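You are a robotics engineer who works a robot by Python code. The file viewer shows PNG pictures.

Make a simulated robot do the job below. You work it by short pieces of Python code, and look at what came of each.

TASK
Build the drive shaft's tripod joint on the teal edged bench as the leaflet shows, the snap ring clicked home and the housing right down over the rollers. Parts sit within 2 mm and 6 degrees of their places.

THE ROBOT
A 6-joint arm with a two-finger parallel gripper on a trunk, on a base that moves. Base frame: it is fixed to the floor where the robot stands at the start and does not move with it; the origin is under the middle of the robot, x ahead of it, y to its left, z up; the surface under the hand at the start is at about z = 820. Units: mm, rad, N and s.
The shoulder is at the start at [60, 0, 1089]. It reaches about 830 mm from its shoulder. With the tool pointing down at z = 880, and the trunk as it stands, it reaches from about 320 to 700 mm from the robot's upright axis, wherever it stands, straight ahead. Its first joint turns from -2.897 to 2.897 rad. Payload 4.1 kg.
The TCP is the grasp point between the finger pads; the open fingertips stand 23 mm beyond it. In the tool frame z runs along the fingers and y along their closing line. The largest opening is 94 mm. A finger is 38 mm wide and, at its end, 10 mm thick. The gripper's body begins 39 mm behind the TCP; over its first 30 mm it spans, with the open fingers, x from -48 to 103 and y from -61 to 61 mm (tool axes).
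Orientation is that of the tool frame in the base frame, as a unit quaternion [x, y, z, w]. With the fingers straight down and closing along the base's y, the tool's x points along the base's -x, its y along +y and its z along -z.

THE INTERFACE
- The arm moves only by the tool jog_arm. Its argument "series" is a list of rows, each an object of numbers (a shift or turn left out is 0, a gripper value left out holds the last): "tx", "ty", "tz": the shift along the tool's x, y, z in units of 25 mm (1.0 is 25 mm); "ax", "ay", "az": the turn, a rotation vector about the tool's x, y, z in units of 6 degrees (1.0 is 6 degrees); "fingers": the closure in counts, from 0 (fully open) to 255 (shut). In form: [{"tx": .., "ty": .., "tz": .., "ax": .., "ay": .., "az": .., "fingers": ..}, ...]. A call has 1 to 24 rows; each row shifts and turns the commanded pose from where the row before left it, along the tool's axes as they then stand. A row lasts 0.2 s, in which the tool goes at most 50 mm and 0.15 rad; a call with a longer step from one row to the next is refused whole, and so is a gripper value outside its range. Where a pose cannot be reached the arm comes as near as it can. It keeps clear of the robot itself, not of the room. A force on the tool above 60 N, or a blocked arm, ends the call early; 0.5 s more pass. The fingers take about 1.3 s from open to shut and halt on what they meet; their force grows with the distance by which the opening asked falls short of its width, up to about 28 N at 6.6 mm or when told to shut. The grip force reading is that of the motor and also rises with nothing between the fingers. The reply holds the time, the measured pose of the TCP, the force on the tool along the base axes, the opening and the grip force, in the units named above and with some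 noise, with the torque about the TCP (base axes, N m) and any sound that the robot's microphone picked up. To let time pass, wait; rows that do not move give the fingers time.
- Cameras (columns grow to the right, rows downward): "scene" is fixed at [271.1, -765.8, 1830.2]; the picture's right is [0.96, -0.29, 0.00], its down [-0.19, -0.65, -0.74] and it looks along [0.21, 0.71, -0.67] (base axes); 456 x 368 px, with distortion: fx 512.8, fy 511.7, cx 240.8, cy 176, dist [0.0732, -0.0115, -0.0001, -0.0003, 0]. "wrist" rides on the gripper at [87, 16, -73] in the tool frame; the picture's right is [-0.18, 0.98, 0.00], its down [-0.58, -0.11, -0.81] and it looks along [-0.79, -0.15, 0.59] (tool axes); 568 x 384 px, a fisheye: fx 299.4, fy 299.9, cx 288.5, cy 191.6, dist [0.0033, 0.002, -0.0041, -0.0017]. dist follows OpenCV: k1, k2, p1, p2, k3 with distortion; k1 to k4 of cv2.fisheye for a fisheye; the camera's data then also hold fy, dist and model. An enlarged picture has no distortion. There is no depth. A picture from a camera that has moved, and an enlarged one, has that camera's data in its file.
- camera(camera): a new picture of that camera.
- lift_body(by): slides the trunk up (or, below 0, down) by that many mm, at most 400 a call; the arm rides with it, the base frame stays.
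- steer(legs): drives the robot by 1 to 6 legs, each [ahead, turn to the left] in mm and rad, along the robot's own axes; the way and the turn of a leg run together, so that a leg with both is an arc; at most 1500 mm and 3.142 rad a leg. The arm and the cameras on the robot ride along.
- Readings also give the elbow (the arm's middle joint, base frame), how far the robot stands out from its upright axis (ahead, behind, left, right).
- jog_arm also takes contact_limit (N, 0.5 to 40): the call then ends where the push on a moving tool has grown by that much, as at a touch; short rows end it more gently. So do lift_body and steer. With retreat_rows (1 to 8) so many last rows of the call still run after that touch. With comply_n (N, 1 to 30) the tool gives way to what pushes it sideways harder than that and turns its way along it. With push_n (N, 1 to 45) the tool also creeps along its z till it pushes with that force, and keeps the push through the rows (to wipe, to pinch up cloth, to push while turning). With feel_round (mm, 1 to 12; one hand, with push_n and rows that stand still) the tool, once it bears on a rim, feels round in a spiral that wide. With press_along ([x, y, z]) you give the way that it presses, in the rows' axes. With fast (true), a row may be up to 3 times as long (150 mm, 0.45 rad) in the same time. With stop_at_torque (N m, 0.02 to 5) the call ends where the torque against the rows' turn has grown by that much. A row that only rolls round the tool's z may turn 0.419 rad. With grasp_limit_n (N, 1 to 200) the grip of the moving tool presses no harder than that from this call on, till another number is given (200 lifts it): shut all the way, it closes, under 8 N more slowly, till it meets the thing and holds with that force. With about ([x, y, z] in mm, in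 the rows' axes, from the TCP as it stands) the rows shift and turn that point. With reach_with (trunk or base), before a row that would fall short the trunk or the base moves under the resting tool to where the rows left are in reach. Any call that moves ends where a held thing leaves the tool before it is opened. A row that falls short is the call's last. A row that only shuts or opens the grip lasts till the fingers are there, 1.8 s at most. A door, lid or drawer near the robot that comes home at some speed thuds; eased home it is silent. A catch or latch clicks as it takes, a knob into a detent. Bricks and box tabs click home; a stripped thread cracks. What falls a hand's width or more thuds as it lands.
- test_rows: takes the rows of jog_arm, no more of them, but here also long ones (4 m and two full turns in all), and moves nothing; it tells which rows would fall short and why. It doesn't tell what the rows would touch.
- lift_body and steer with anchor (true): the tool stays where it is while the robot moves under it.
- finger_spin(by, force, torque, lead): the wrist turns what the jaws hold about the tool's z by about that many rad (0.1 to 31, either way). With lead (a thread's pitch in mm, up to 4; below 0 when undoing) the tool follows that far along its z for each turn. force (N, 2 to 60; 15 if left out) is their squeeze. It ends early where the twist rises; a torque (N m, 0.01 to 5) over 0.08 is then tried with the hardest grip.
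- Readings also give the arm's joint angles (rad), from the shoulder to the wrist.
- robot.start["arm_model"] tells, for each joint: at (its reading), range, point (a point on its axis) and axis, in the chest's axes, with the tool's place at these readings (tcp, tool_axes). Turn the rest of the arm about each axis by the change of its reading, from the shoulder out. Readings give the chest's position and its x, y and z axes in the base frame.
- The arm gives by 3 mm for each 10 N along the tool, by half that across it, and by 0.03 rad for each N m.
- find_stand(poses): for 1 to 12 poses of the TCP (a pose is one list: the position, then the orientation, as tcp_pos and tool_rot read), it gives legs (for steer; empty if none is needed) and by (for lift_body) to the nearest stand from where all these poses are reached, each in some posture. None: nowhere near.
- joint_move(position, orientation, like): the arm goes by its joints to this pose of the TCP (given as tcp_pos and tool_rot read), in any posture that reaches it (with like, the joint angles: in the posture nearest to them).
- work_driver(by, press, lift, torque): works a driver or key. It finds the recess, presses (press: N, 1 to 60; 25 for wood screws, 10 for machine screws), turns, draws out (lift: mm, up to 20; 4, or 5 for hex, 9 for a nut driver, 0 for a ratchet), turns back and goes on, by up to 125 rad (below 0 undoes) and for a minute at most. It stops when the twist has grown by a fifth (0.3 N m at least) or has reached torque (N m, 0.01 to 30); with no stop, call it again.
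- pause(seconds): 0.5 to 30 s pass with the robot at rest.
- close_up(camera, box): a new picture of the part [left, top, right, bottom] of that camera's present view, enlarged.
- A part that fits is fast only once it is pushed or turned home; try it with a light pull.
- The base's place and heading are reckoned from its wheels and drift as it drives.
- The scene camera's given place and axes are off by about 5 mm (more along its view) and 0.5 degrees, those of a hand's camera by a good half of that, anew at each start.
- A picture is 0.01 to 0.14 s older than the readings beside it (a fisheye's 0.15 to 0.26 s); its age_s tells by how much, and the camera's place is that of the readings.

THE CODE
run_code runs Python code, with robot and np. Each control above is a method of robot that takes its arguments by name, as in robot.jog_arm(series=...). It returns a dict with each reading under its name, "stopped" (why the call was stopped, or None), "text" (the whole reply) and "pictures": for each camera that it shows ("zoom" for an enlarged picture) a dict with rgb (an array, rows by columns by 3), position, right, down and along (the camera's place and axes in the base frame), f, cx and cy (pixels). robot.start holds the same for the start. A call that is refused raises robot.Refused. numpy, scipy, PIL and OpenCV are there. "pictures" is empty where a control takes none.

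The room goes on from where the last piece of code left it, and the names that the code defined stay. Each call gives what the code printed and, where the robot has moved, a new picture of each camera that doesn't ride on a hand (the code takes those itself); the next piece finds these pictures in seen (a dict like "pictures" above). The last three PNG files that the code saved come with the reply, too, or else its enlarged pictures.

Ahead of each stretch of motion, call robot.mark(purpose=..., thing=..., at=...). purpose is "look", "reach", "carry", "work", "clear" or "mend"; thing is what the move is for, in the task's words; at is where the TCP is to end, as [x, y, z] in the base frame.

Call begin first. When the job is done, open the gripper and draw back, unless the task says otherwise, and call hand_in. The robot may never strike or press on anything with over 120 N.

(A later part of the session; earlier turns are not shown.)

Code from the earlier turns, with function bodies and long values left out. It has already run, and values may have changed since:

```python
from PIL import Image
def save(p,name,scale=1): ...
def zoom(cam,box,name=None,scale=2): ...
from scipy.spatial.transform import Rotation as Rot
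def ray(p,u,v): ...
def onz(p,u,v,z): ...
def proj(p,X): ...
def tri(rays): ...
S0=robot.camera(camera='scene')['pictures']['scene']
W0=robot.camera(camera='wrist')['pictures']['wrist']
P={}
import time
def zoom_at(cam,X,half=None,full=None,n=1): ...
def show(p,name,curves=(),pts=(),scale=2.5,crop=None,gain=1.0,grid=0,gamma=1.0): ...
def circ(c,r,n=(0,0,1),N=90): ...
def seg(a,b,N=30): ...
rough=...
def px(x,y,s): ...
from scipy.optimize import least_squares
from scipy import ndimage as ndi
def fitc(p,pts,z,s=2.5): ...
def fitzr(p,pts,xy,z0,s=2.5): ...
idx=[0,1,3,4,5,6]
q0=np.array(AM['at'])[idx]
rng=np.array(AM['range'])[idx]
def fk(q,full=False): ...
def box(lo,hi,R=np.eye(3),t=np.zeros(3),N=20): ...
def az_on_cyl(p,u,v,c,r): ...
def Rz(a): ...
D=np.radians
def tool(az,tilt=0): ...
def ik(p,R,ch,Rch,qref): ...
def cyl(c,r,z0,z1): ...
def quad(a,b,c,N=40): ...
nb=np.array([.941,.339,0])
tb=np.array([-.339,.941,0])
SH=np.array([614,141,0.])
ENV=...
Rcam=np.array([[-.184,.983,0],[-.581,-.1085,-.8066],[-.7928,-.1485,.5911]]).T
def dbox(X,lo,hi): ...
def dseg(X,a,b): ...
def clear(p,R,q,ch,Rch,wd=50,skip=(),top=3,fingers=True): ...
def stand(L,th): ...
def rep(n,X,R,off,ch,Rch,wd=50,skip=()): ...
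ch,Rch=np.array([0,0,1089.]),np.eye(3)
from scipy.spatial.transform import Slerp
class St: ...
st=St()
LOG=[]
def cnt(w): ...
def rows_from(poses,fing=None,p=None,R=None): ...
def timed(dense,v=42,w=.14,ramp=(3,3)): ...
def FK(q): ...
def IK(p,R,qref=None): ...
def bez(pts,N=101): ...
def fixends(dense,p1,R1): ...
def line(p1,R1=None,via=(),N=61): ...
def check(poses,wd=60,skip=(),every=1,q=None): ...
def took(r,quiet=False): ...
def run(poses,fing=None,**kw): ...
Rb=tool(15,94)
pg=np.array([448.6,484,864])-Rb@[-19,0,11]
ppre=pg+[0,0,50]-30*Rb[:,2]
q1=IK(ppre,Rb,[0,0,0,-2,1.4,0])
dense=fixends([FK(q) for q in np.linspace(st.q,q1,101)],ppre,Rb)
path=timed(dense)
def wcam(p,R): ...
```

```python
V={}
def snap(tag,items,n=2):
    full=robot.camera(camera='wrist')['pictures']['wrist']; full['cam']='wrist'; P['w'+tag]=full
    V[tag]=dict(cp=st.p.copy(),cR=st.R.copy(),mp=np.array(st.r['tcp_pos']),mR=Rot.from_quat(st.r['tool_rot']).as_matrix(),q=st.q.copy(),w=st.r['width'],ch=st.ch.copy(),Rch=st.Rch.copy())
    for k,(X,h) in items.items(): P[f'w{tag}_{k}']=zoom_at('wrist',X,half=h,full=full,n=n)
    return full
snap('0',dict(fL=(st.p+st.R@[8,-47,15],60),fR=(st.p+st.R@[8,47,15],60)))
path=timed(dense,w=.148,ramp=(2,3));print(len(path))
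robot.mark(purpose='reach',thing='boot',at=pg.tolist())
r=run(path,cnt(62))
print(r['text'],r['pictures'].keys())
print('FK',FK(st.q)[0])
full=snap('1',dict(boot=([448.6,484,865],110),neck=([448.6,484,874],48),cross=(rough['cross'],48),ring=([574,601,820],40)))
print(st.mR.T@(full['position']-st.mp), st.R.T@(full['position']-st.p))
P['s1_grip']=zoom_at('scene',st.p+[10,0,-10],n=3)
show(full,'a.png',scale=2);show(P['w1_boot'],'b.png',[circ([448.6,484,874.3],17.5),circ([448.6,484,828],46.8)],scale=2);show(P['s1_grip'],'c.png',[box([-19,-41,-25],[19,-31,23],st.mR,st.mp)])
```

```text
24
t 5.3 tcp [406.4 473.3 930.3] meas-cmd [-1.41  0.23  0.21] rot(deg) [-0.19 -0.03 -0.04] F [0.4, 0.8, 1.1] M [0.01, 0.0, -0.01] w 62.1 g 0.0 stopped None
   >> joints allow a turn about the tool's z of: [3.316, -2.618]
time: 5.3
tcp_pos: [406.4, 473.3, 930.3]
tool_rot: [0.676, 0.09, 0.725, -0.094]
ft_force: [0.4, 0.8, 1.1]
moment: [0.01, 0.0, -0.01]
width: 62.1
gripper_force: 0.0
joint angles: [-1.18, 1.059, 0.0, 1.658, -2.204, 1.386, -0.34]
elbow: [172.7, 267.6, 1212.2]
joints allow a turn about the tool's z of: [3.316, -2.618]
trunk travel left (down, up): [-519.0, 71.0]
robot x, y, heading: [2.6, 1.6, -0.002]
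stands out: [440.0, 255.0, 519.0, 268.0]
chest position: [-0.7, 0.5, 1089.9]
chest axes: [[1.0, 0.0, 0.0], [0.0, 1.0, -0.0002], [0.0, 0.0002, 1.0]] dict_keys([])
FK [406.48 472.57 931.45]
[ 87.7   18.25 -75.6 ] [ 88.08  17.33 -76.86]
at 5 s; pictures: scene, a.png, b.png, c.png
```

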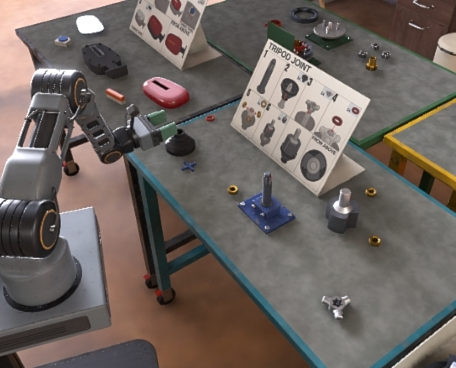

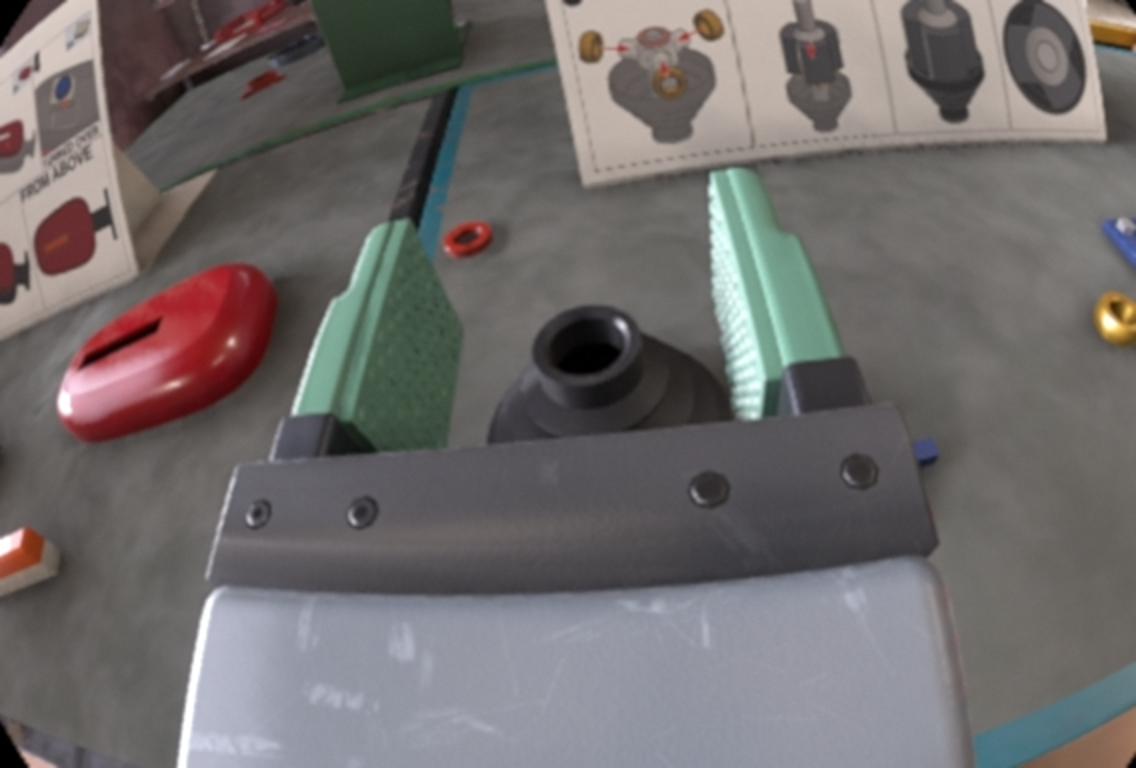

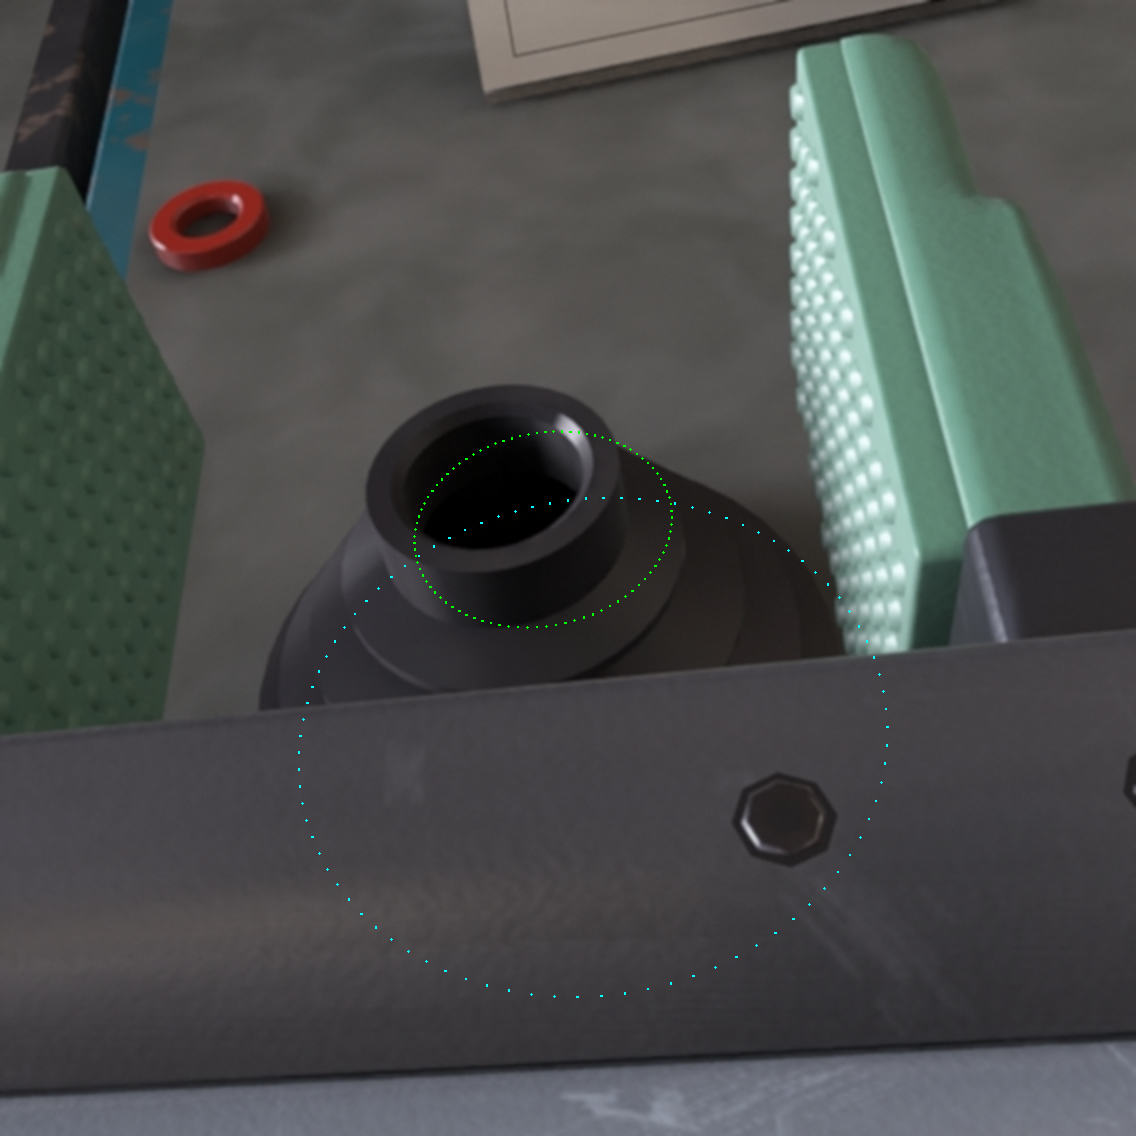

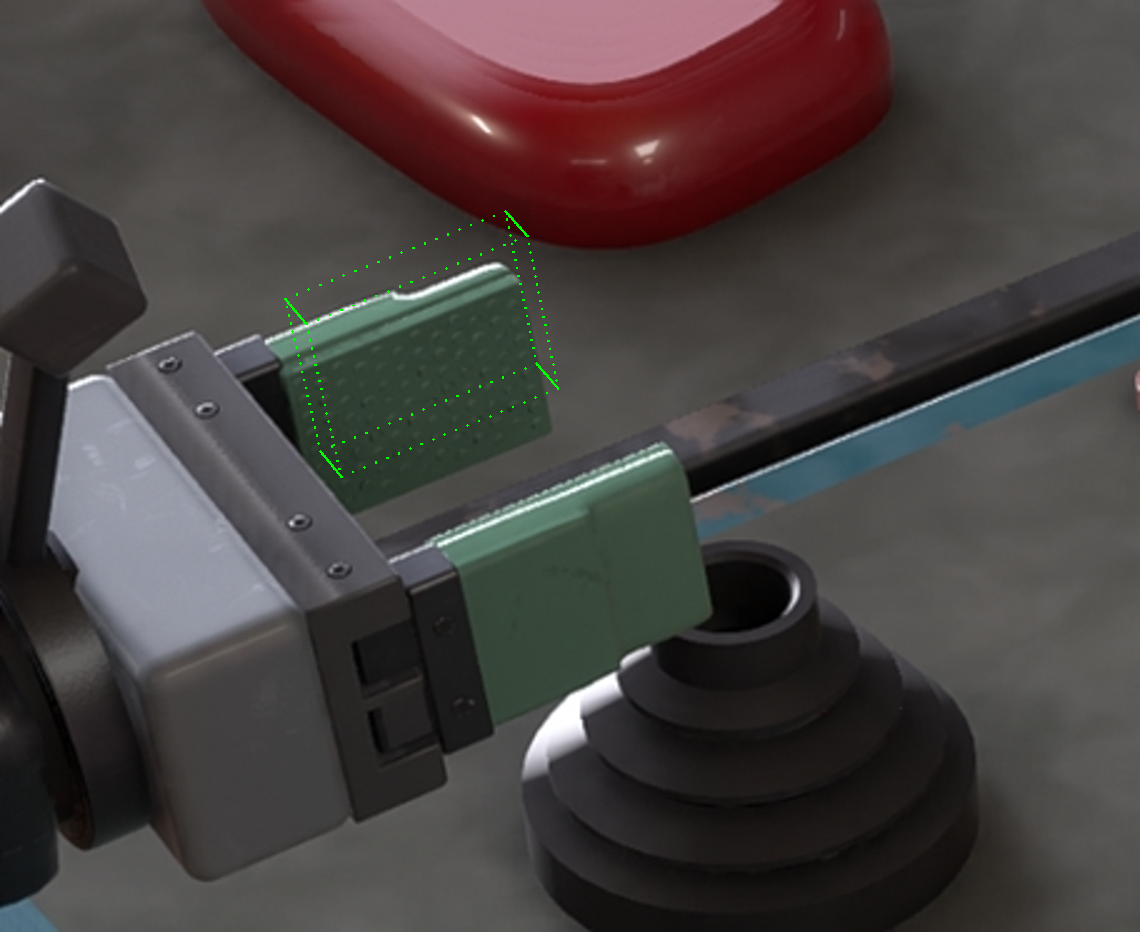

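```python
def edgefit(model,x0,ranges=(6,3,1.5,1.2),prior=None,gmin=1.0,verbose=True):
    """model(x)-> list of (pic, pts3d (ordered), mask or None)"""
    x=np.array(x0,float); xp=x.copy()
    for rg in ranges:
        obs=[]
        for p,C,m in model(x):
            if '_s' not in p: p['_s']=ndi.gaussian_filter(16*np.sqrt(np.asarray(p['rgb'],float)),(.6,.6,0))
            uv=proj(p,C);t=np.gradient(uv,axis=0);t/=np.linalg.norm(t,axis=1)[:,None]+1e-12;n=np.c_[-t[:,1],t[:,0]]
            k=(1.0 if p.get('cam')=='scene' else 2.0)
            s=np.arange(-rg*k-.5,rg*k+.51,.25);prof=0
            for o in(-1,0,1):
                G=uv[:,None]+s[None,:,None]*n[:,None]+o*t[:,None]
                prof=prof+np.stack([ndi.map_coordinates(p['_s'][...,c],[G[...,1],G[...,0]],order=1,mode='nearest') for c in range(3)],-1)/3
            g=np.linalg.norm(ndi.gaussian_filter1d(prof,2*k,axis=1,order=1,mode='nearest'),axis=2)*4
            pk=(g[:,1:-1]>=g[:,:-2])&(g[:,1:-1]>g[:,2:])
            sc=np.where(pk,np.sqrt(g[:,1:-1])*np.exp(-.5*(s[1:-1]/(rg*k))**2),0)
            j=sc.argmax(1)+1;ii=np.arange(len(j));a,b,c=g[ii,j-1],g[ii,j],g[ii,j+1]
            off=s[j]+.25*.5*(a-c)/np.minimum(a-2*b+c,-1e-9)
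            H,Wd=p['_s'].shape[:2]
            ok=(sc.max(1)>0)&(b>gmin)&(uv[:,0]>2)&(uv[:,0]<Wd-3)&(uv[:,1]>2)&(uv[:,1]<H-3)
            if m is not None: ok&=m
            obs.append((uv+off[:,None]*n,n,ok,k))
        def res(y):
            o=[(((proj(p,C)-tg)*n).sum(1)/k)[ok] for (p,C,m),(tg,n,ok,k) in zip(model(y),obs)]
            if prior is not None: o.append(prior(y))
            return np.concatenate(o)
        sol=least_squares(res,x,loss='cauchy',f_scale=max(.3,rg/5),diff_step=None,x_scale=1.0);x=sol.x
    if verbose: print('   fit n',len(sol.fun),'med|r| %.2f'%np.median(np.abs(sol.fun)),'inl %.2f'%np.mean(np.abs(sol.fun)<.5))
    return x
P['w1_A']=zoom('wrist',[528,135,568,180]);P['w1_A']['cam']='wrist'
P['w1_leafR']=zoom('wrist',[500,20,568,130]);P['w1_leafR']['cam']='wrist'
P['w1_fL']=zoom('wrist',[165,95,255,185]);P['w1_fR']=zoom('wrist',[315,70,415,170])
P['s0_leafL']=zoom_at('scene',[630,548,830]);P['w0_leafL']=None
def mont(ims,name,w=560):
    ims=[i.resize((w,int(w*i.height/i.width)),Image.LANCZOS) if i.width!=w else i for i in ims];h=max(i.height for i in ims)
    M=Image.new('RGB',(2*w,h*((len(ims)+1)//2)))
    for k,i in enumerate(ims): M.paste(i,((k%2)*w,(k//2)*h))
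    M.save(name)
def intool(p,C=None):
    t,M=C if C is not None else CAM
    d=dict(p); d.update(position=t,right=M[:,0],down=M[:,1],along=M[:,2]); return d
M0=np.diag([-1.,1,-1])@np.array([W0['right'],W0['down'],W0['along']]).T; M0=Rot.from_matrix(M0).as_matrix()
CAM=(np.array([87,16,-73.]),M0)
f=P['w1'];print(np.degrees(Rot.from_matrix(st.mR.T@np.array([f['right'],f['down'],f['along']]).T@M0.T).as_rotvec()))
pad=lambda y:box([-19,y,-23],[19,y+.001,23],N=40)
mont([show(intool(P[k]),'t.png',[pad(y)],scale=1) for k,y in(('w0_fL',-46.85),('w0_fR',46.85),('w1_fL',-31.05),('w1_fR',31.05))],'a.png',568)
mont([show(P[k],'t.png',scale=1) for k in('w1_A','w1_leafR','w1_ring','w1_cross')],'b.png',568)
import os;os.remove('t.png')
```

```text
[0.1  0.04 0.06]
at 5 s; pictures: a.png, b.png
```

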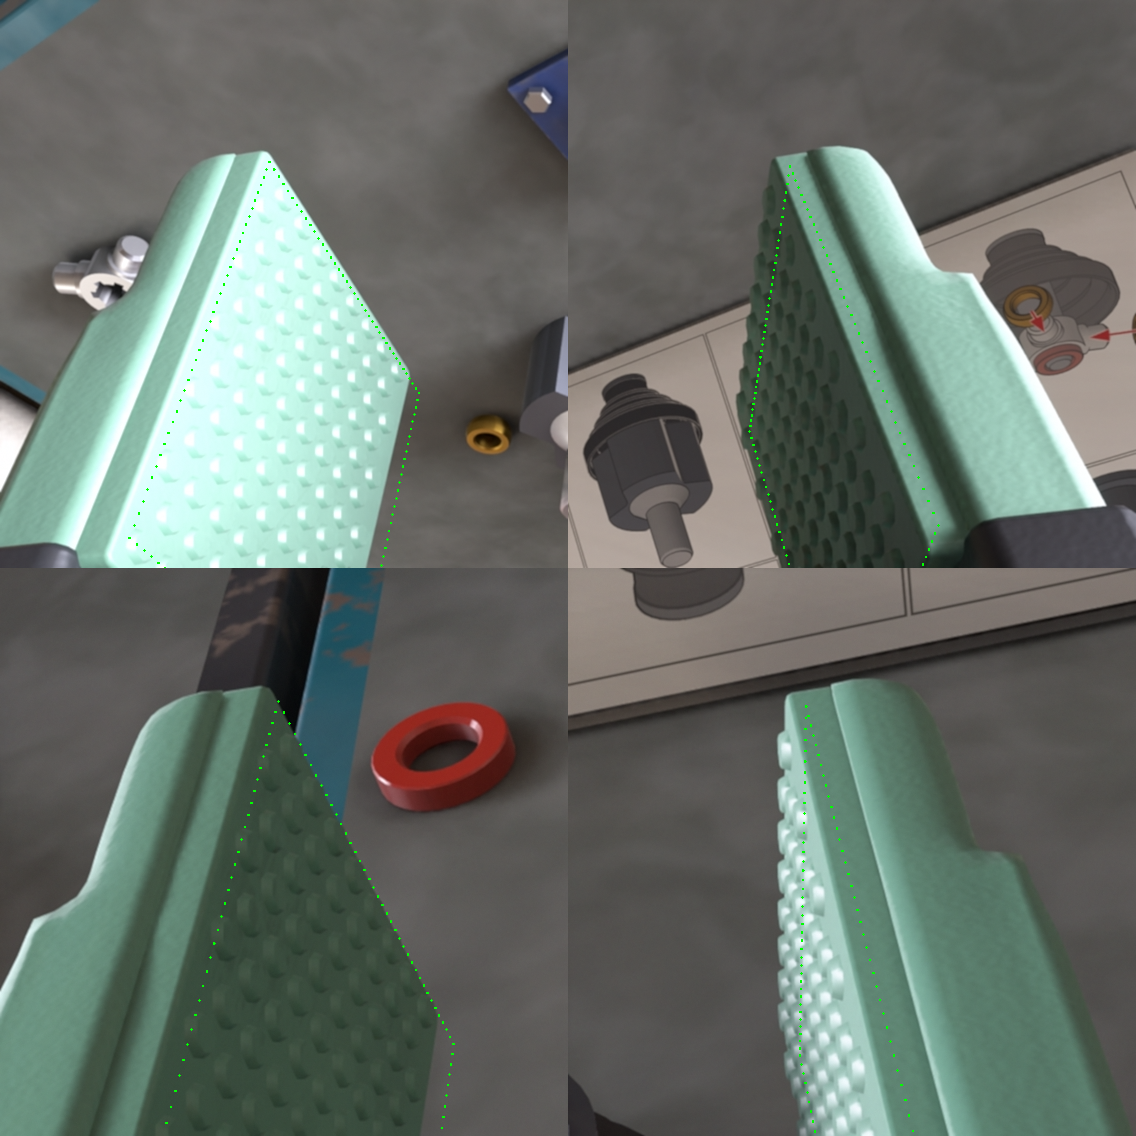

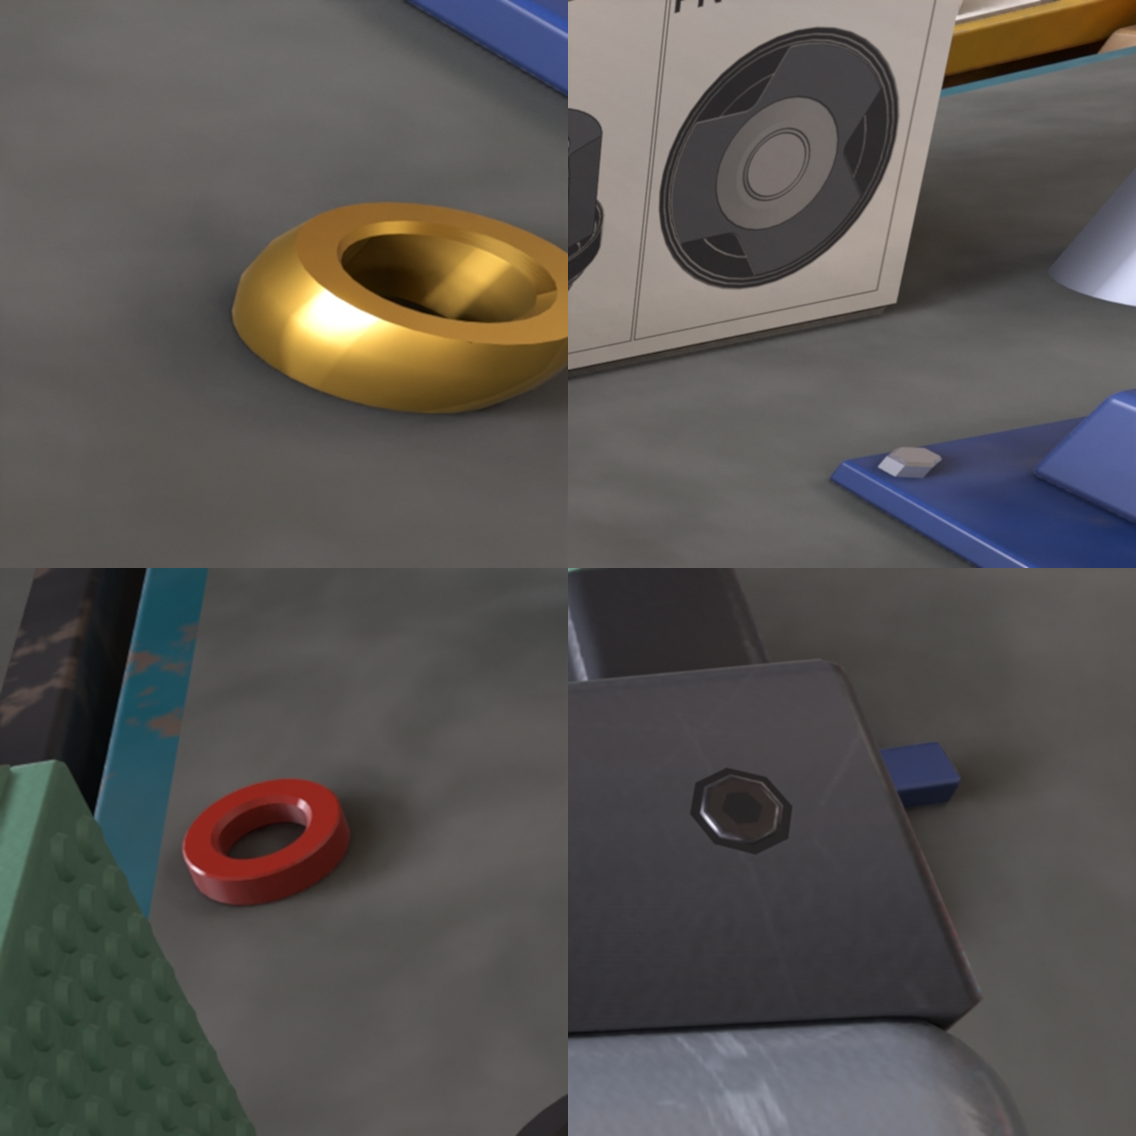

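```python
def show_(p,curves=(),pts=(),**kw): 
    im=show(p,'/tmp/t.bmp',curves,pts,**kw); return im
def cfit(p,X,r,n=(0,0,1),ranges=(6,3,1.5,1.2),uv=None):
    X=np.array(X,float)
    if uv is not None: X=onz(p,*uv,X[2])
    x=edgefit(lambda v:[(p,circ([v[0],v[1],X[2]],v[2],n),None)],[X[0],X[1],r],ranges,verbose=False,prior=lambda v:np.array([(v[2]-r)*.5]))
    return np.array([x[0],x[1],X[2]]),x[2]
P['s1_leafR']=zoom_at('scene',[777,165,830],n=2)
CF={}
items=[('s0_boot','neck',[448.6,484,874.3],17.5,None),('w0_boot','neck',[448.6,484,874.3],17.5,None),('w1_boot','neck',[448.6,484,874.3],17,px(493,478,2)),
('s0_ring','ring',[574.1,600.6,820],14.5,None),('w0_ring','ring',[574.1,600.6,820],14.5,None),('w1_ring','ring',[574,601,820],14,(264,262)),
('s0_A','A',[550,244,827],13.1,None),('w0_A','A',[550,244,827],13.1,None)]
ims=[]
for k,n,X,r,uv in items:
    c,rr=cfit(P[k],X,r,uv=uv,ranges=(8,4,2,1.2) if k[:2]=='w0' else (2,1.2));CF[k,n]=(c,rr);print(k,n,c,rr)
    u,v=proj(P[k],c)[0];h=1.6*np.abs(proj(P[k],circ(c,rr))-[u,v]).max()
    ims.append(show_(P[k],[circ(c,rr)],crop=[u-h,v-h,u+h,v+h],gamma=.7))
def mont(ims,name,w=560,nc=2):
    ims=[i.resize((w,int(w*i.height/i.width)),Image.LANCZOS) if i.width!=w else i for i in ims];h=max(i.height for i in ims)
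    M=Image.new('RGB',(nc*w,h*((len(ims)+nc-1)//nc)))
    for k,i in enumerate(ims): M.paste(i,((k%nc)*w,(k//nc)*h))
    M.save(name)
mont(ims,'a.png',480,3)
show(P['s0_leafL'],'b.png');show(P['s1_leafR'],'c.png')
```

```text
s0_boot neck [448.53 484.36 874.3 ] 17.325563565564128
w0_boot neck [446.83 482.74 874.3 ] 17.227475821430417
w1_boot neck [457.09 493.56 874.3 ] 18.01248227650216
s0_ring ring [573.94 601.33 820.  ] 14.392112291323611
w0_ring ring [574.44 603.72 820.  ] 13.521269110479462
w1_ring ring [584.88 612.8  820.  ] 14.687024092996252
s0_A A [549.64 243.11 827.  ] 13.575458098742985
w0_A A [549.24 243.38 827.  ] 10.781309227029682
at 5 s; pictures: a.png, b.png, c.png
```

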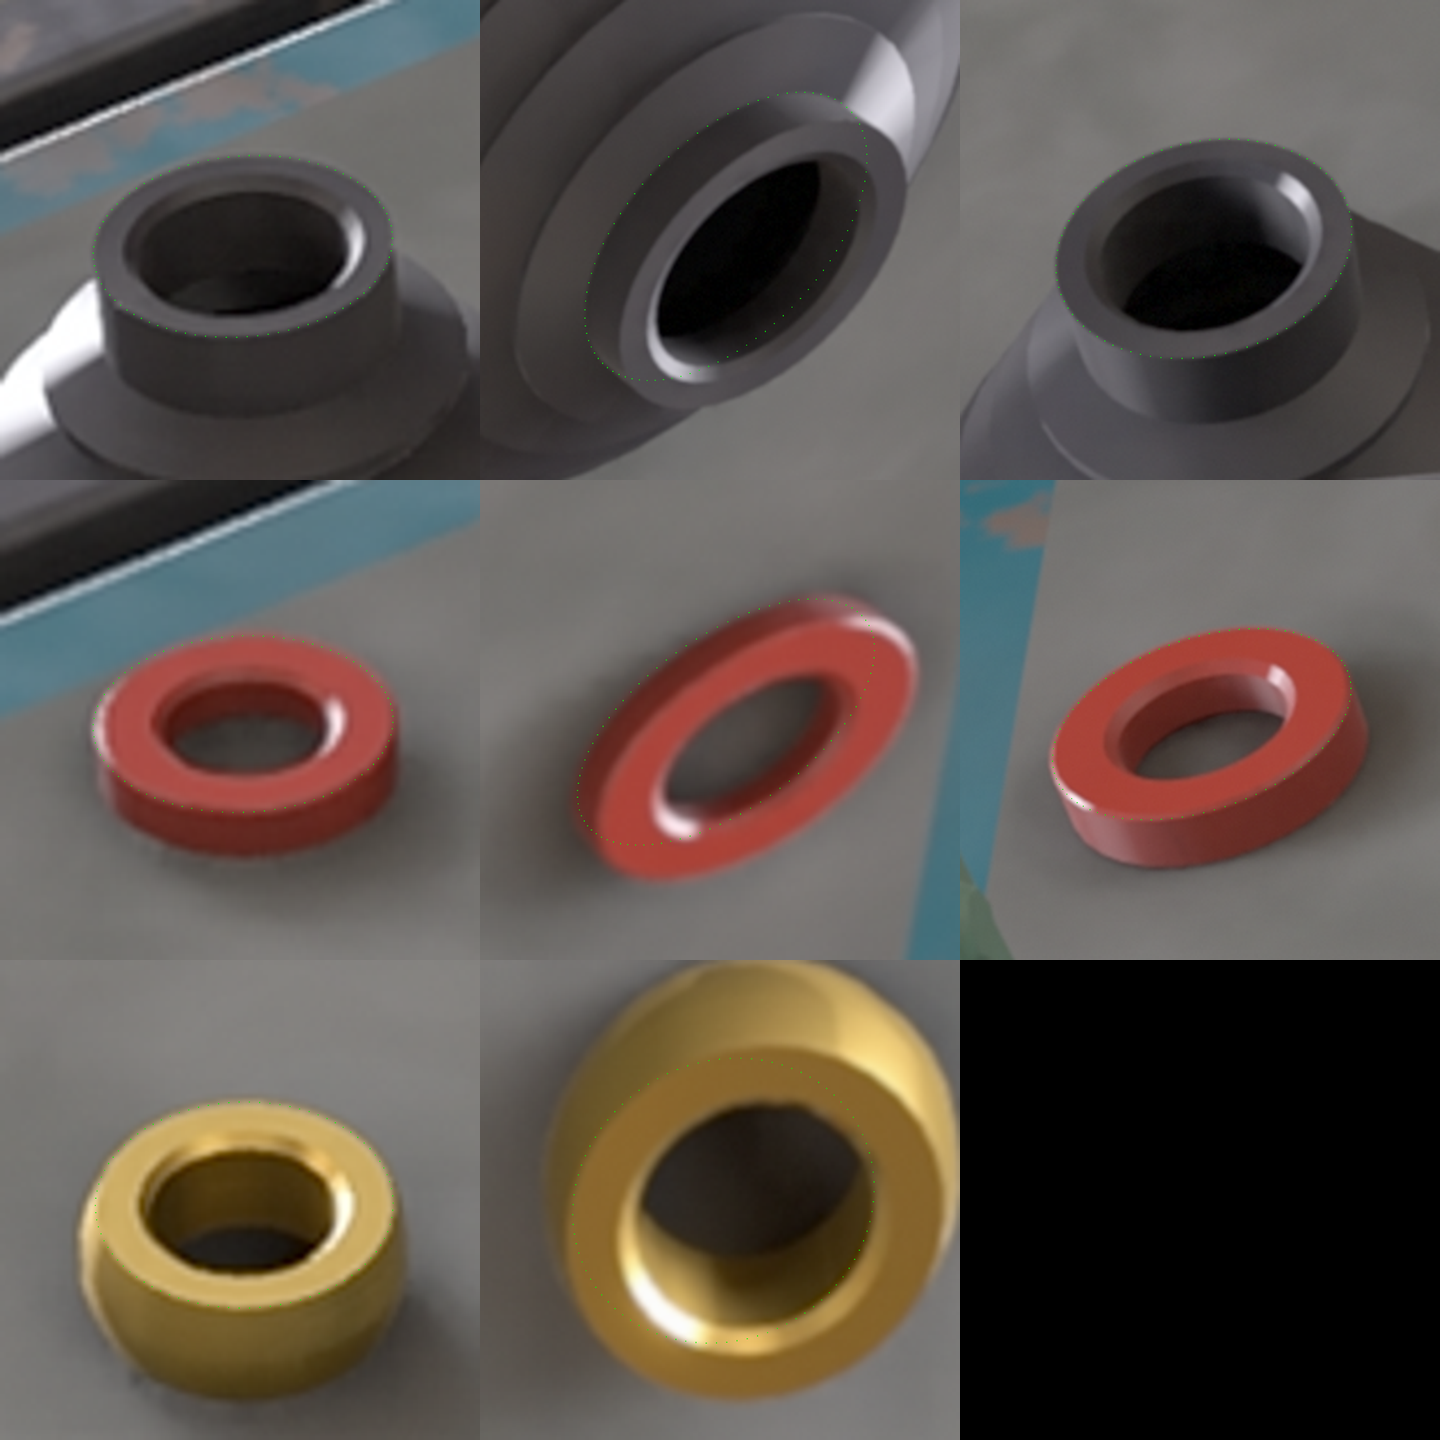

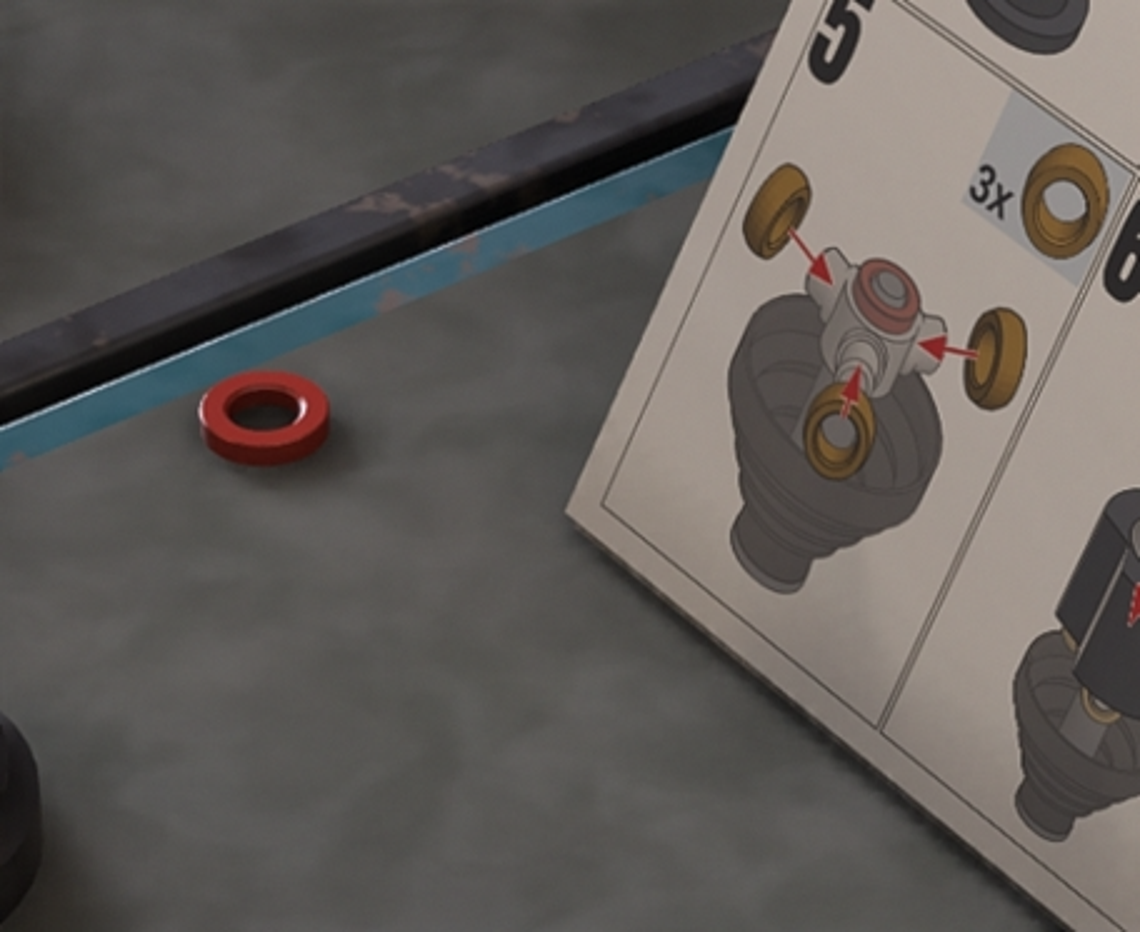

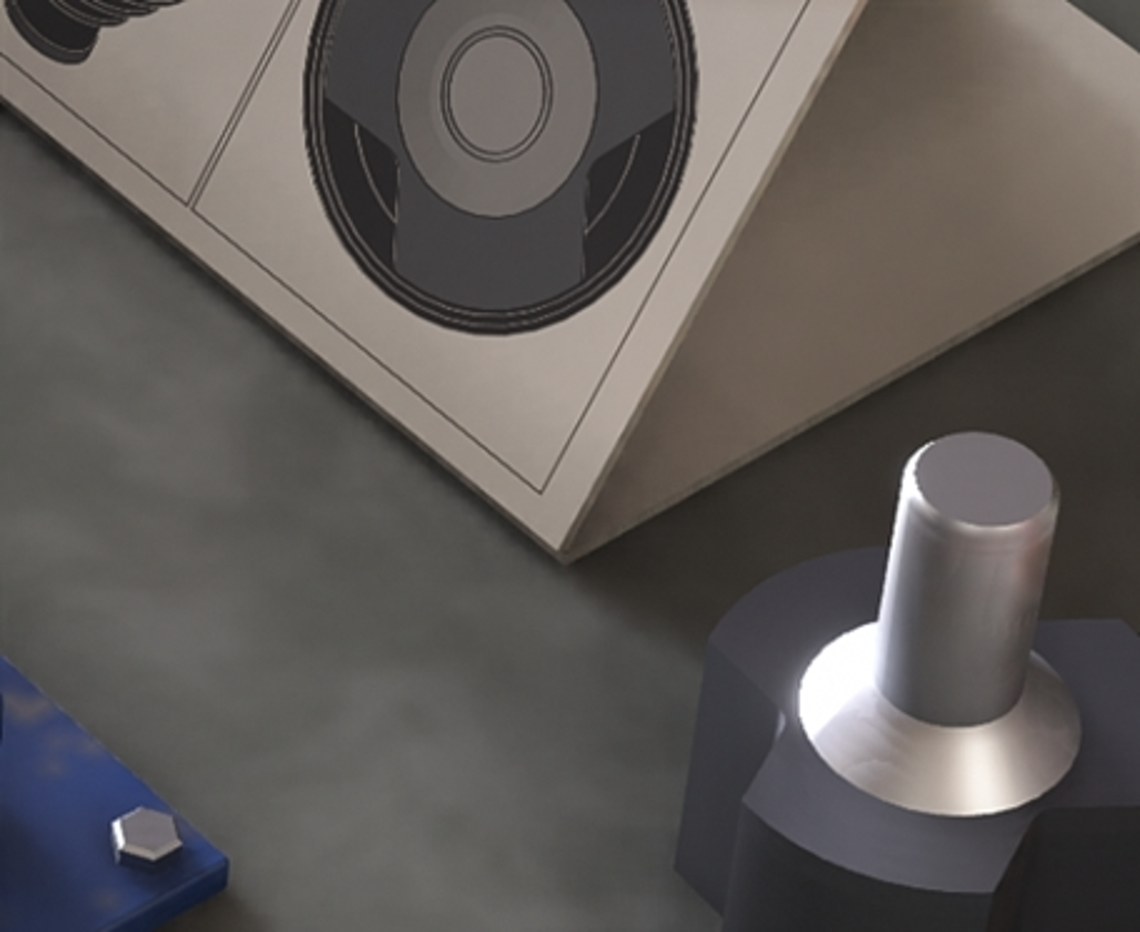

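```python
for k,n,X,r in [('w0_boot','neck',[451.5,489.5,874.3],17.5),('w0_ring','ring',[577,607,820],14.5),('w0_A','A',[550.6,245.2,827],13.2)]:
    CF[k,n]=cfit(P[k],X,r,ranges=(4,2,1.2));print(CF[k,n])
OB=[]
def ob(view,cam,name,p,u,v,sig=.6):
    o,d=ray(p,u,v);M=np.array([p['right'],p['down'],p['along']]).T;d=np.linalg.solve(M,d);d/=np.linalg.norm(d)
    f=p['f']/d[2]**1.5 if 'dist' not in p else p['f']
    OB.append((view,cam,name,d,sig/f))
for n,k,q in [('top','s0_shaft',(604,169)),('b1','s0_shaft',(231,627)),('b3','s0_shaft',(942,789)),('LL','s0_leafL',(602,506)),('LR','s1_leafR',(541,492)),('LC','s1_leafR',(496,95)),('A','s0_shaft',(80,402))]: ob('0','s',n,P[k],*px(*q,2.5))
for n,q in [('top',(548,911)),('b1',(714,145)),('b3',(465,661)),('b2',(914,457)),('LR',(823,944)),('LC',(1080,1100))]: ob('0','w',n,P['w0_shaft'],*px(*q,2),1)
for (k,n),(c,r) in CF.items():
    if k!='s0_A': ob(k[1],k[0],n,P[k],*proj(P[k],c)[0],.6 if k[0]=='s' else 1)
ob('1','w','LL',P['w1_boot'],*px(514,56,2),1)
for n,q in [('LR',(310,290)),('LC',(208,164)),('b2',(348,456))]: ob('1','w',n,P['w1_leafR'],*q,1.5)
for v,n,k,q in [('0','pL+','w0_fL',(267,151)),('0','pL-','w0_fL',(410,375)),('0','pR+','w0_fR',(207,157)),('1','pL+','w1_fL',(268,118)),('1','pL-','w1_fL',(437,452)),('1','pR+','w1_fR',(219,127))]: ob(v,'w',n,P[k],*q,2.5)
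for n,q,q2 in zip(('k0','k1','k2','k3'),[(258,513),(362,512),(709,489),(859,470)],[(168,363),(206,408),(299,521),(339,569)]):
    ob('1','w',n,P['w1'],*px(*q,2),.6);ob('1','s',n,P['s1_grip'],*px(*q2,2.5),.7)
for n,q in [('pL+',(519,283)),('pL-',(553,429)),('pR+',(663,443))]: ob('1','s',n,P['s1_grip'],*px(*q,2.5),1.2)
ob('0','s','pR+',P['s_fing0'],*px(362,503,2.5),1.5)
LM0=dict(top=[614,141,958],b1=[560,179,827],b3=[670,104,827],b2=[630,205,827],LL=[635,540,825],LR=[777,168,825],LC=[790,220,880],A=[550,244,827],neck=[449,484,875],ring=[575,601,820])
Ms0=Rot.from_matrix(np.array([S0['right'],S0['down'],S0['along']]).T).as_matrix()
EQZ=[('b1','b2'),('b1','b3')]
def BA(views,sp=1.2,sr=.25,pr=True):
    names=list(LM0)
    def unpack(x):
        E=lambda v:Rot.from_rotvec(D(v)).as_matrix()
        sc=(np.array(S0['position'])+x[0:3],E(x[3:6])@Ms0);wc=(np.array([87,16,-73.])+x[6:9],E(x[9:12])@M0)
        e=x[12:20];T={}
        for i,v in enumerate(views):
            y=x[23+6*i:29+6*i];p,R=V[v]['mp']+y[:3],E(y[3:])@V[v]['mR']
            if V[v].get('drv'):
                G=Rz(D(x[22]));p=G@(p-SH)+SH+[x[20],x[21],0];R=G@R
            T[v]=(p,R)
        o=23+6*len(views);L={n:np.array(LM0[n])+x[o+3*i:o+3*i+3] for i,n in enumerate(names)}
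        return sc,wc,e,T,L
    def res(x):
        sc,wc,e,T,L=unpack(x);out=[]
        for v,cam,n,d,sg in OB:
            if v not in T: out+=[0,0];continue
            p,R=T[v]
            if n in L: X=L[n]
            elif n[0]=='p': X=p+R@[(19+e[0])*(1 if n[2]=='+' else -1),(V[v]['w']/2+.4+e[1])*(1 if n[1]=='R' else -1),23+e[2]]
            else: X=p+R@[25+e[3],[-38-e[4],-21-e[5],21+e[5],38+e[4]][int(n[1])],-47+e[6]]
            c=sc[1].T@(X-sc[0]) if cam=='s' else wc[1].T@(R.T@(X-p)-wc[0]);c=c/np.linalg.norm(c)
            out+=list((c-d)[:2]/sg)
        out+=list(x[0:3]/6)+list(x[3:6]/.5)+list(x[6:9]/2.5)+list(x[9:12]/.3)+list(e/[.3,.4,.3,3,5,5,5,1])+list(x[20:23]/[10,10,1])
        for i in range(len(views)): out+=list(x[23+6*i:26+6*i]/sp)+list(x[26+6*i:29+6*i]/sr)
        out+=list(x[23+6*len(views):]/100)+[(L[a][2]-L[b][2])/.2 for a,b in EQZ]
        return np.array(out)
    sol=least_squares(res,np.zeros(23+6*len(views)+3*len(names)),loss='soft_l1',f_scale=2);x=sol.x
    sd=np.sqrt(np.diag(np.linalg.inv(sol.jac.T@sol.jac)))
    if pr:
        print('cost',sol.cost,'scene',x[:6],'\nwrist',x[6:12],'sd',sd[6:12],'\ne',x[12:20],'drive',x[20:23])
        for i,v in enumerate(views): print('view',v,x[23+6*i:29+6*i])
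        print('big',[(o[:3],sol.fun[2*i:2*i+2].round(1).tolist()) for i,o in enumerate(OB) if np.abs(sol.fun[2*i:2*i+2]).max()>2])
    return unpack(x)+(x,)
SC,CAM,e,T,L,xb=BA(['0','1'])
for k in L: print(k,L[k])
def scn(p): return intool(p,SC)
def wld(p,pose): return intool(p,(pose[0]+pose[1]@CAM[0],pose[1]@CAM[1]))
print(cfit(scn(P['s0_boot']),L['neck'],17.4,ranges=(2,1.2)),cfit(wld(P['w1_boot'],T['1']),L['neck'],17.4,ranges=(2,1.2)))
```

```text
(array([451.5 , 489.49, 874.3 ]), np.float64(17.550098211499133))
(array([578.17, 608.55, 820.  ]), np.float64(14.629683703359191))
(array([551.42, 245.36, 827.  ]), np.float64(13.484088838616888))
cost 11.680766388675146 scene [-0.92 -0.84 -0.1   0.34  0.07 -0.22] 
wrist [ 1.05  2.1  -3.9   0.28  0.05  0.04] sd [0.52 0.28 0.6  0.09 0.16 0.12] 
e [-0.25  0.33  0.02  1.73  1.12  0.46 -0.7   0.  ] drive [ 0. -0.  0.]
view 0 [ 0.22  1.17  0.02 -0.03 -0.09  0.07]
view 1 [-0.19 -1.13 -0.03  0.11 -0.14  0.  ]
big []
top [615.25 143.61 963.52]
b1 [560.99 181.44 833.48]
b3 [670.13 105.58 833.45]
b2 [634.48 207.04 833.45]
LL [637.83 544.44 830.38]
LR [771.65 166.08 831.99]
LC [781.95 223.09 880.28]
A [551.3  247.29 833.03]
neck [451.39 490.7  879.55]
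ring [577.6  608.43 825.2 ]
(array([451.46, 490.9 , 879.55]), np.float64(17.418924141452948)) (array([451.21, 490.58, 879.55]), np.float64(17.408165253532378))
at 5 s; pictures: none, as the robot has not moved
```

```python
ZT=820
for k,dv in dict(leaf=[2,4,5],house=[1,1,5],shaft=[1,2.6,5],fix=[1,2.6,5],A=[1.3,3.3,5],B=[1,1,5],C=[1,0,5],cross=[2,5,5],boot=[2.7,6.7,5],spider=[0,0,5]).items(): ENV[k]=ENV[k]+dv
SH=np.array([615.3,143.6,0])
off=T['1'][0]-st.p;print(off)
pg=np.array([451.3,490.7,869.3])-Rb@[-19,0,14]-off
path=timed(line(pg,Rb,via=[pg+[0,0,30]]),v=16,ramp=(2,4))
check([(p+off,R) for p,R in path],wd=50)
robot.mark(purpose='reach',thing='boot',at=pg.tolist())
r=run(path,cnt(50))
full=snap('2',dict(neck=([451,490,872],90)))
P['s2_grip']=zoom_at('scene',st.p+[0,0,-15],n=2)
pose=(st.mp+xb[29:32],st.mR)
show(wld(P['w2_neck'],pose),'a.png',[circ(L['neck'],17.4)],scale=2,gamma=.8);show(scn(P['s2_grip']),'b.png',[box([-19,25,-25],[19,35,23],pose[1],pose[0])])
```

```text
[-1.6  -0.9   0.18]
0 [412. 475. 927.] [-1.17  1.08  1.63 -2.21  1.38 -0.34] dq 0.03 lim 0.63 [(31.4, 'f2', 'boot'), (34.6, 'f1', 'boot')]
1 [423. 480. 919.] [-1.15  1.11  1.58 -2.22  1.36 -0.35] dq 0.06 lim 0.64 [(22.8, 'f2', 'boot'), (24.6, 'f1', 'boot')]
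2 [432. 484. 908.] [-1.14  1.16  1.52 -2.23  1.35 -0.36] dq 0.05 lim 0.63 [(12.5, 'f2', 'boot'), (13.6, 'f1', 'boot')]
3 [435. 486. 898.] [-1.14  1.19  1.49 -2.24  1.35 -0.36] dq 0.03 lim 0.62 [(7.3, 'f2', 'boot'), (7.7, 'f1', 'boot')]
4 [436. 487. 891.] [-1.13  1.21  1.47 -2.24  1.35 -0.36] dq 0.02 lim 0.62 [(7.5, 'f2', 'boot'), (7.5, 'f1', 'boot')]
5 [437. 487. 887.] [-1.13  1.22  1.46 -2.24  1.35 -0.35] dq 0.01 lim 0.62 [(5.1, 'wrist', 'table'), (6.0, 'f2', 'boot')]
t 6.8 tcp [437.2 486.5 886.5] meas-cmd [-0.93 -1.14 -0.6 ] rot(deg) [-0.1  -0.18  0.04] F [0.8, 0.1, 0.6] M [-0.01, -0.01, 0.0] w 50.1 g 0.0 stopped None
   >> joints allow a turn about the tool's z of: [3.316, -2.618]
at 7 s; pictures: scene, a.png, b.png
```

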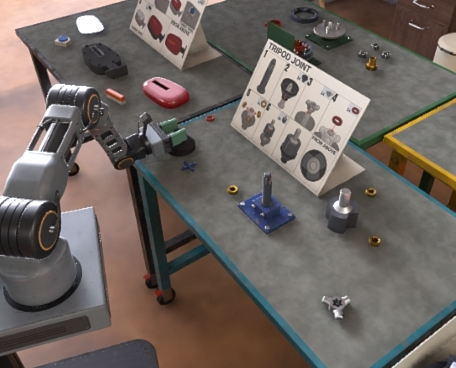

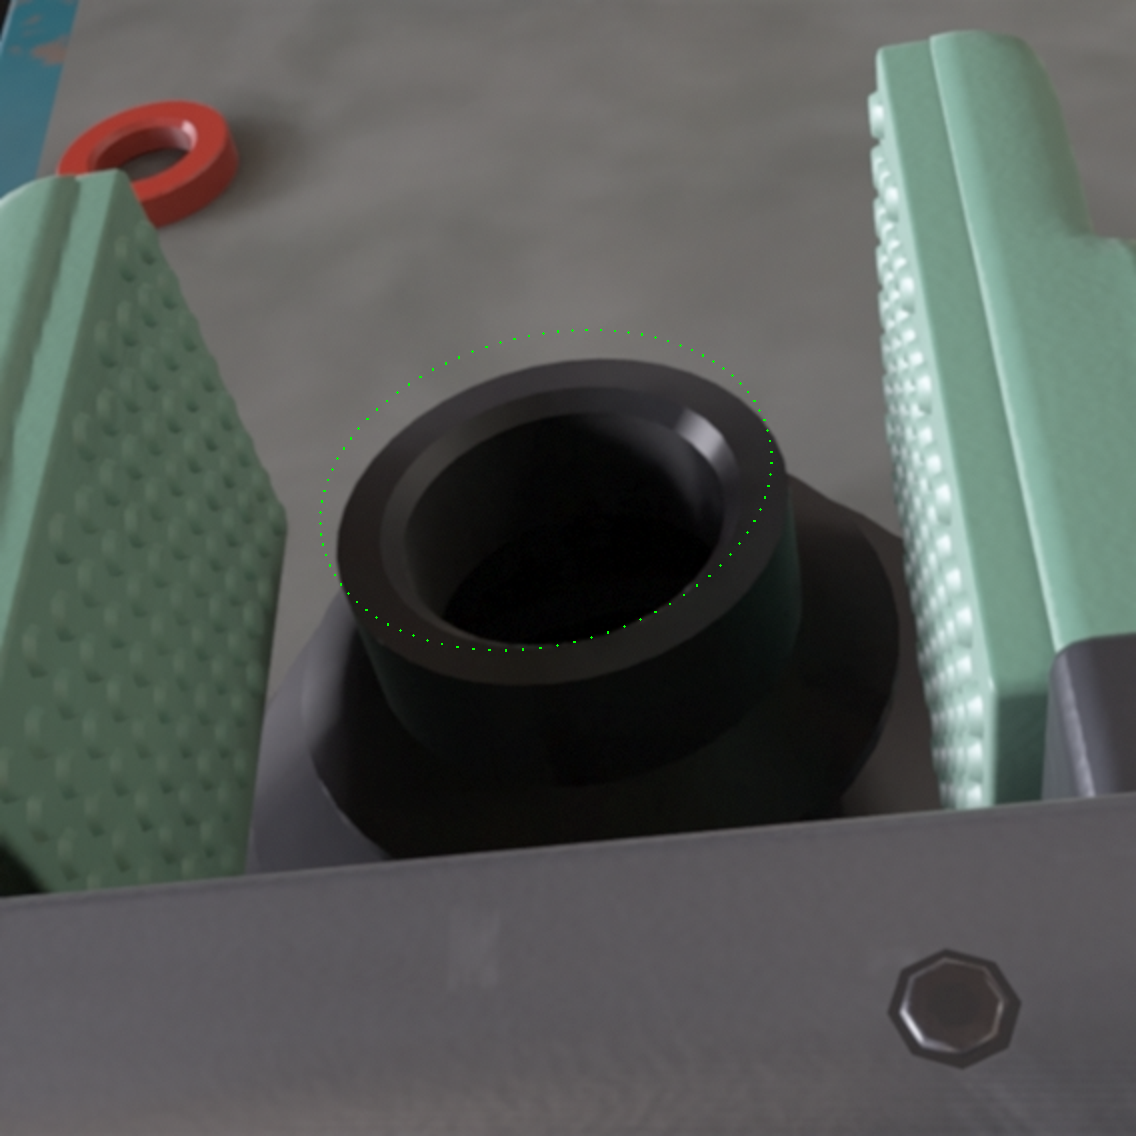

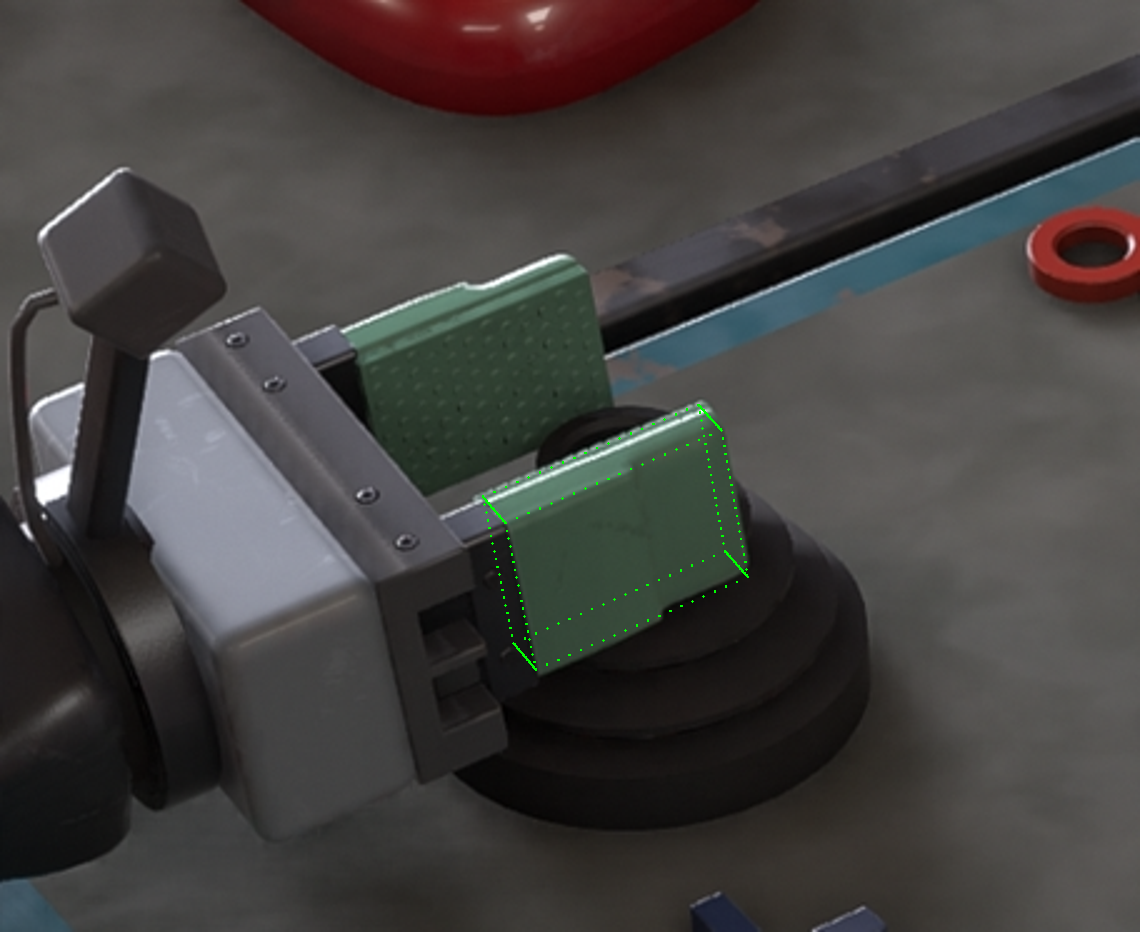

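```python
def c3fit(p,X,r,n,uv=None,ranges=(4,2,1.2),freen=False,mask=None):
    X=np.array(X,float);n=np.array(n,float)
    if uv is not None:
        o,d=ray(p,*uv);X=o+d*np.linalg.norm(X-o)
    N=lambda v:(n+v[3:]/57.3)/np.linalg.norm(n+v[3:]/57.3)
    def model(v):
        C=circ(v[:3],r,N(v),120);return [(p,C,None if mask is None else mask(proj(p,C)))]
    x=edgefit(model,np.r_[X,0,0,0],ranges,prior=lambda v:v[3:]*(.01 if freen else 30))
    return x[:3],N(x)
p=intool(P['w2_neck']);print(p['age_s'])
print(c3fit(p,[-8.7,0,14.7],17.41,st.mR[2],uv=px(563,520,2)))
time.sleep(.5)
full=snap('2',dict(neck=([451,490,872],90)));p=intool(P['w2_neck']);print(p['age_s'],full['position'],st.R.T@(full['position']-st.p))
print(c3fit(p,[-8.7,0,14.7],17.41,st.mR[2],uv=px(563,520,2)))
print(c3fit(p,[-8.7,0,14.7],17.41,st.mR[2],uv=px(563,520,2),freen=True))
print('FK',FK(st.q)[0],'cmd',st.p)
```

```text
0.181
   fit n 123 med|r| 0.08 inl 0.97
(array([-9.54, -0.46, 12.72]), array([1.  , 0.  , 0.07]))
0.181 [363.5 447.5 970.1] [ 88.55  19.46 -76.49]
   fit n 123 med|r| 0.08 inl 0.97
(array([-9.54, -0.45, 12.72]), array([1.  , 0.  , 0.07]))
   fit n 123 med|r| 0.03 inl 0.96
(array([-9.72, -0.49, 12.88]), array([1.  , 0.  , 0.07]))
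FK [438.07 486.37 887.84] cmd [438.13 487.64 887.1 ]
at 7 s; pictures: 138_zoom.png, 139_zoom.png
```

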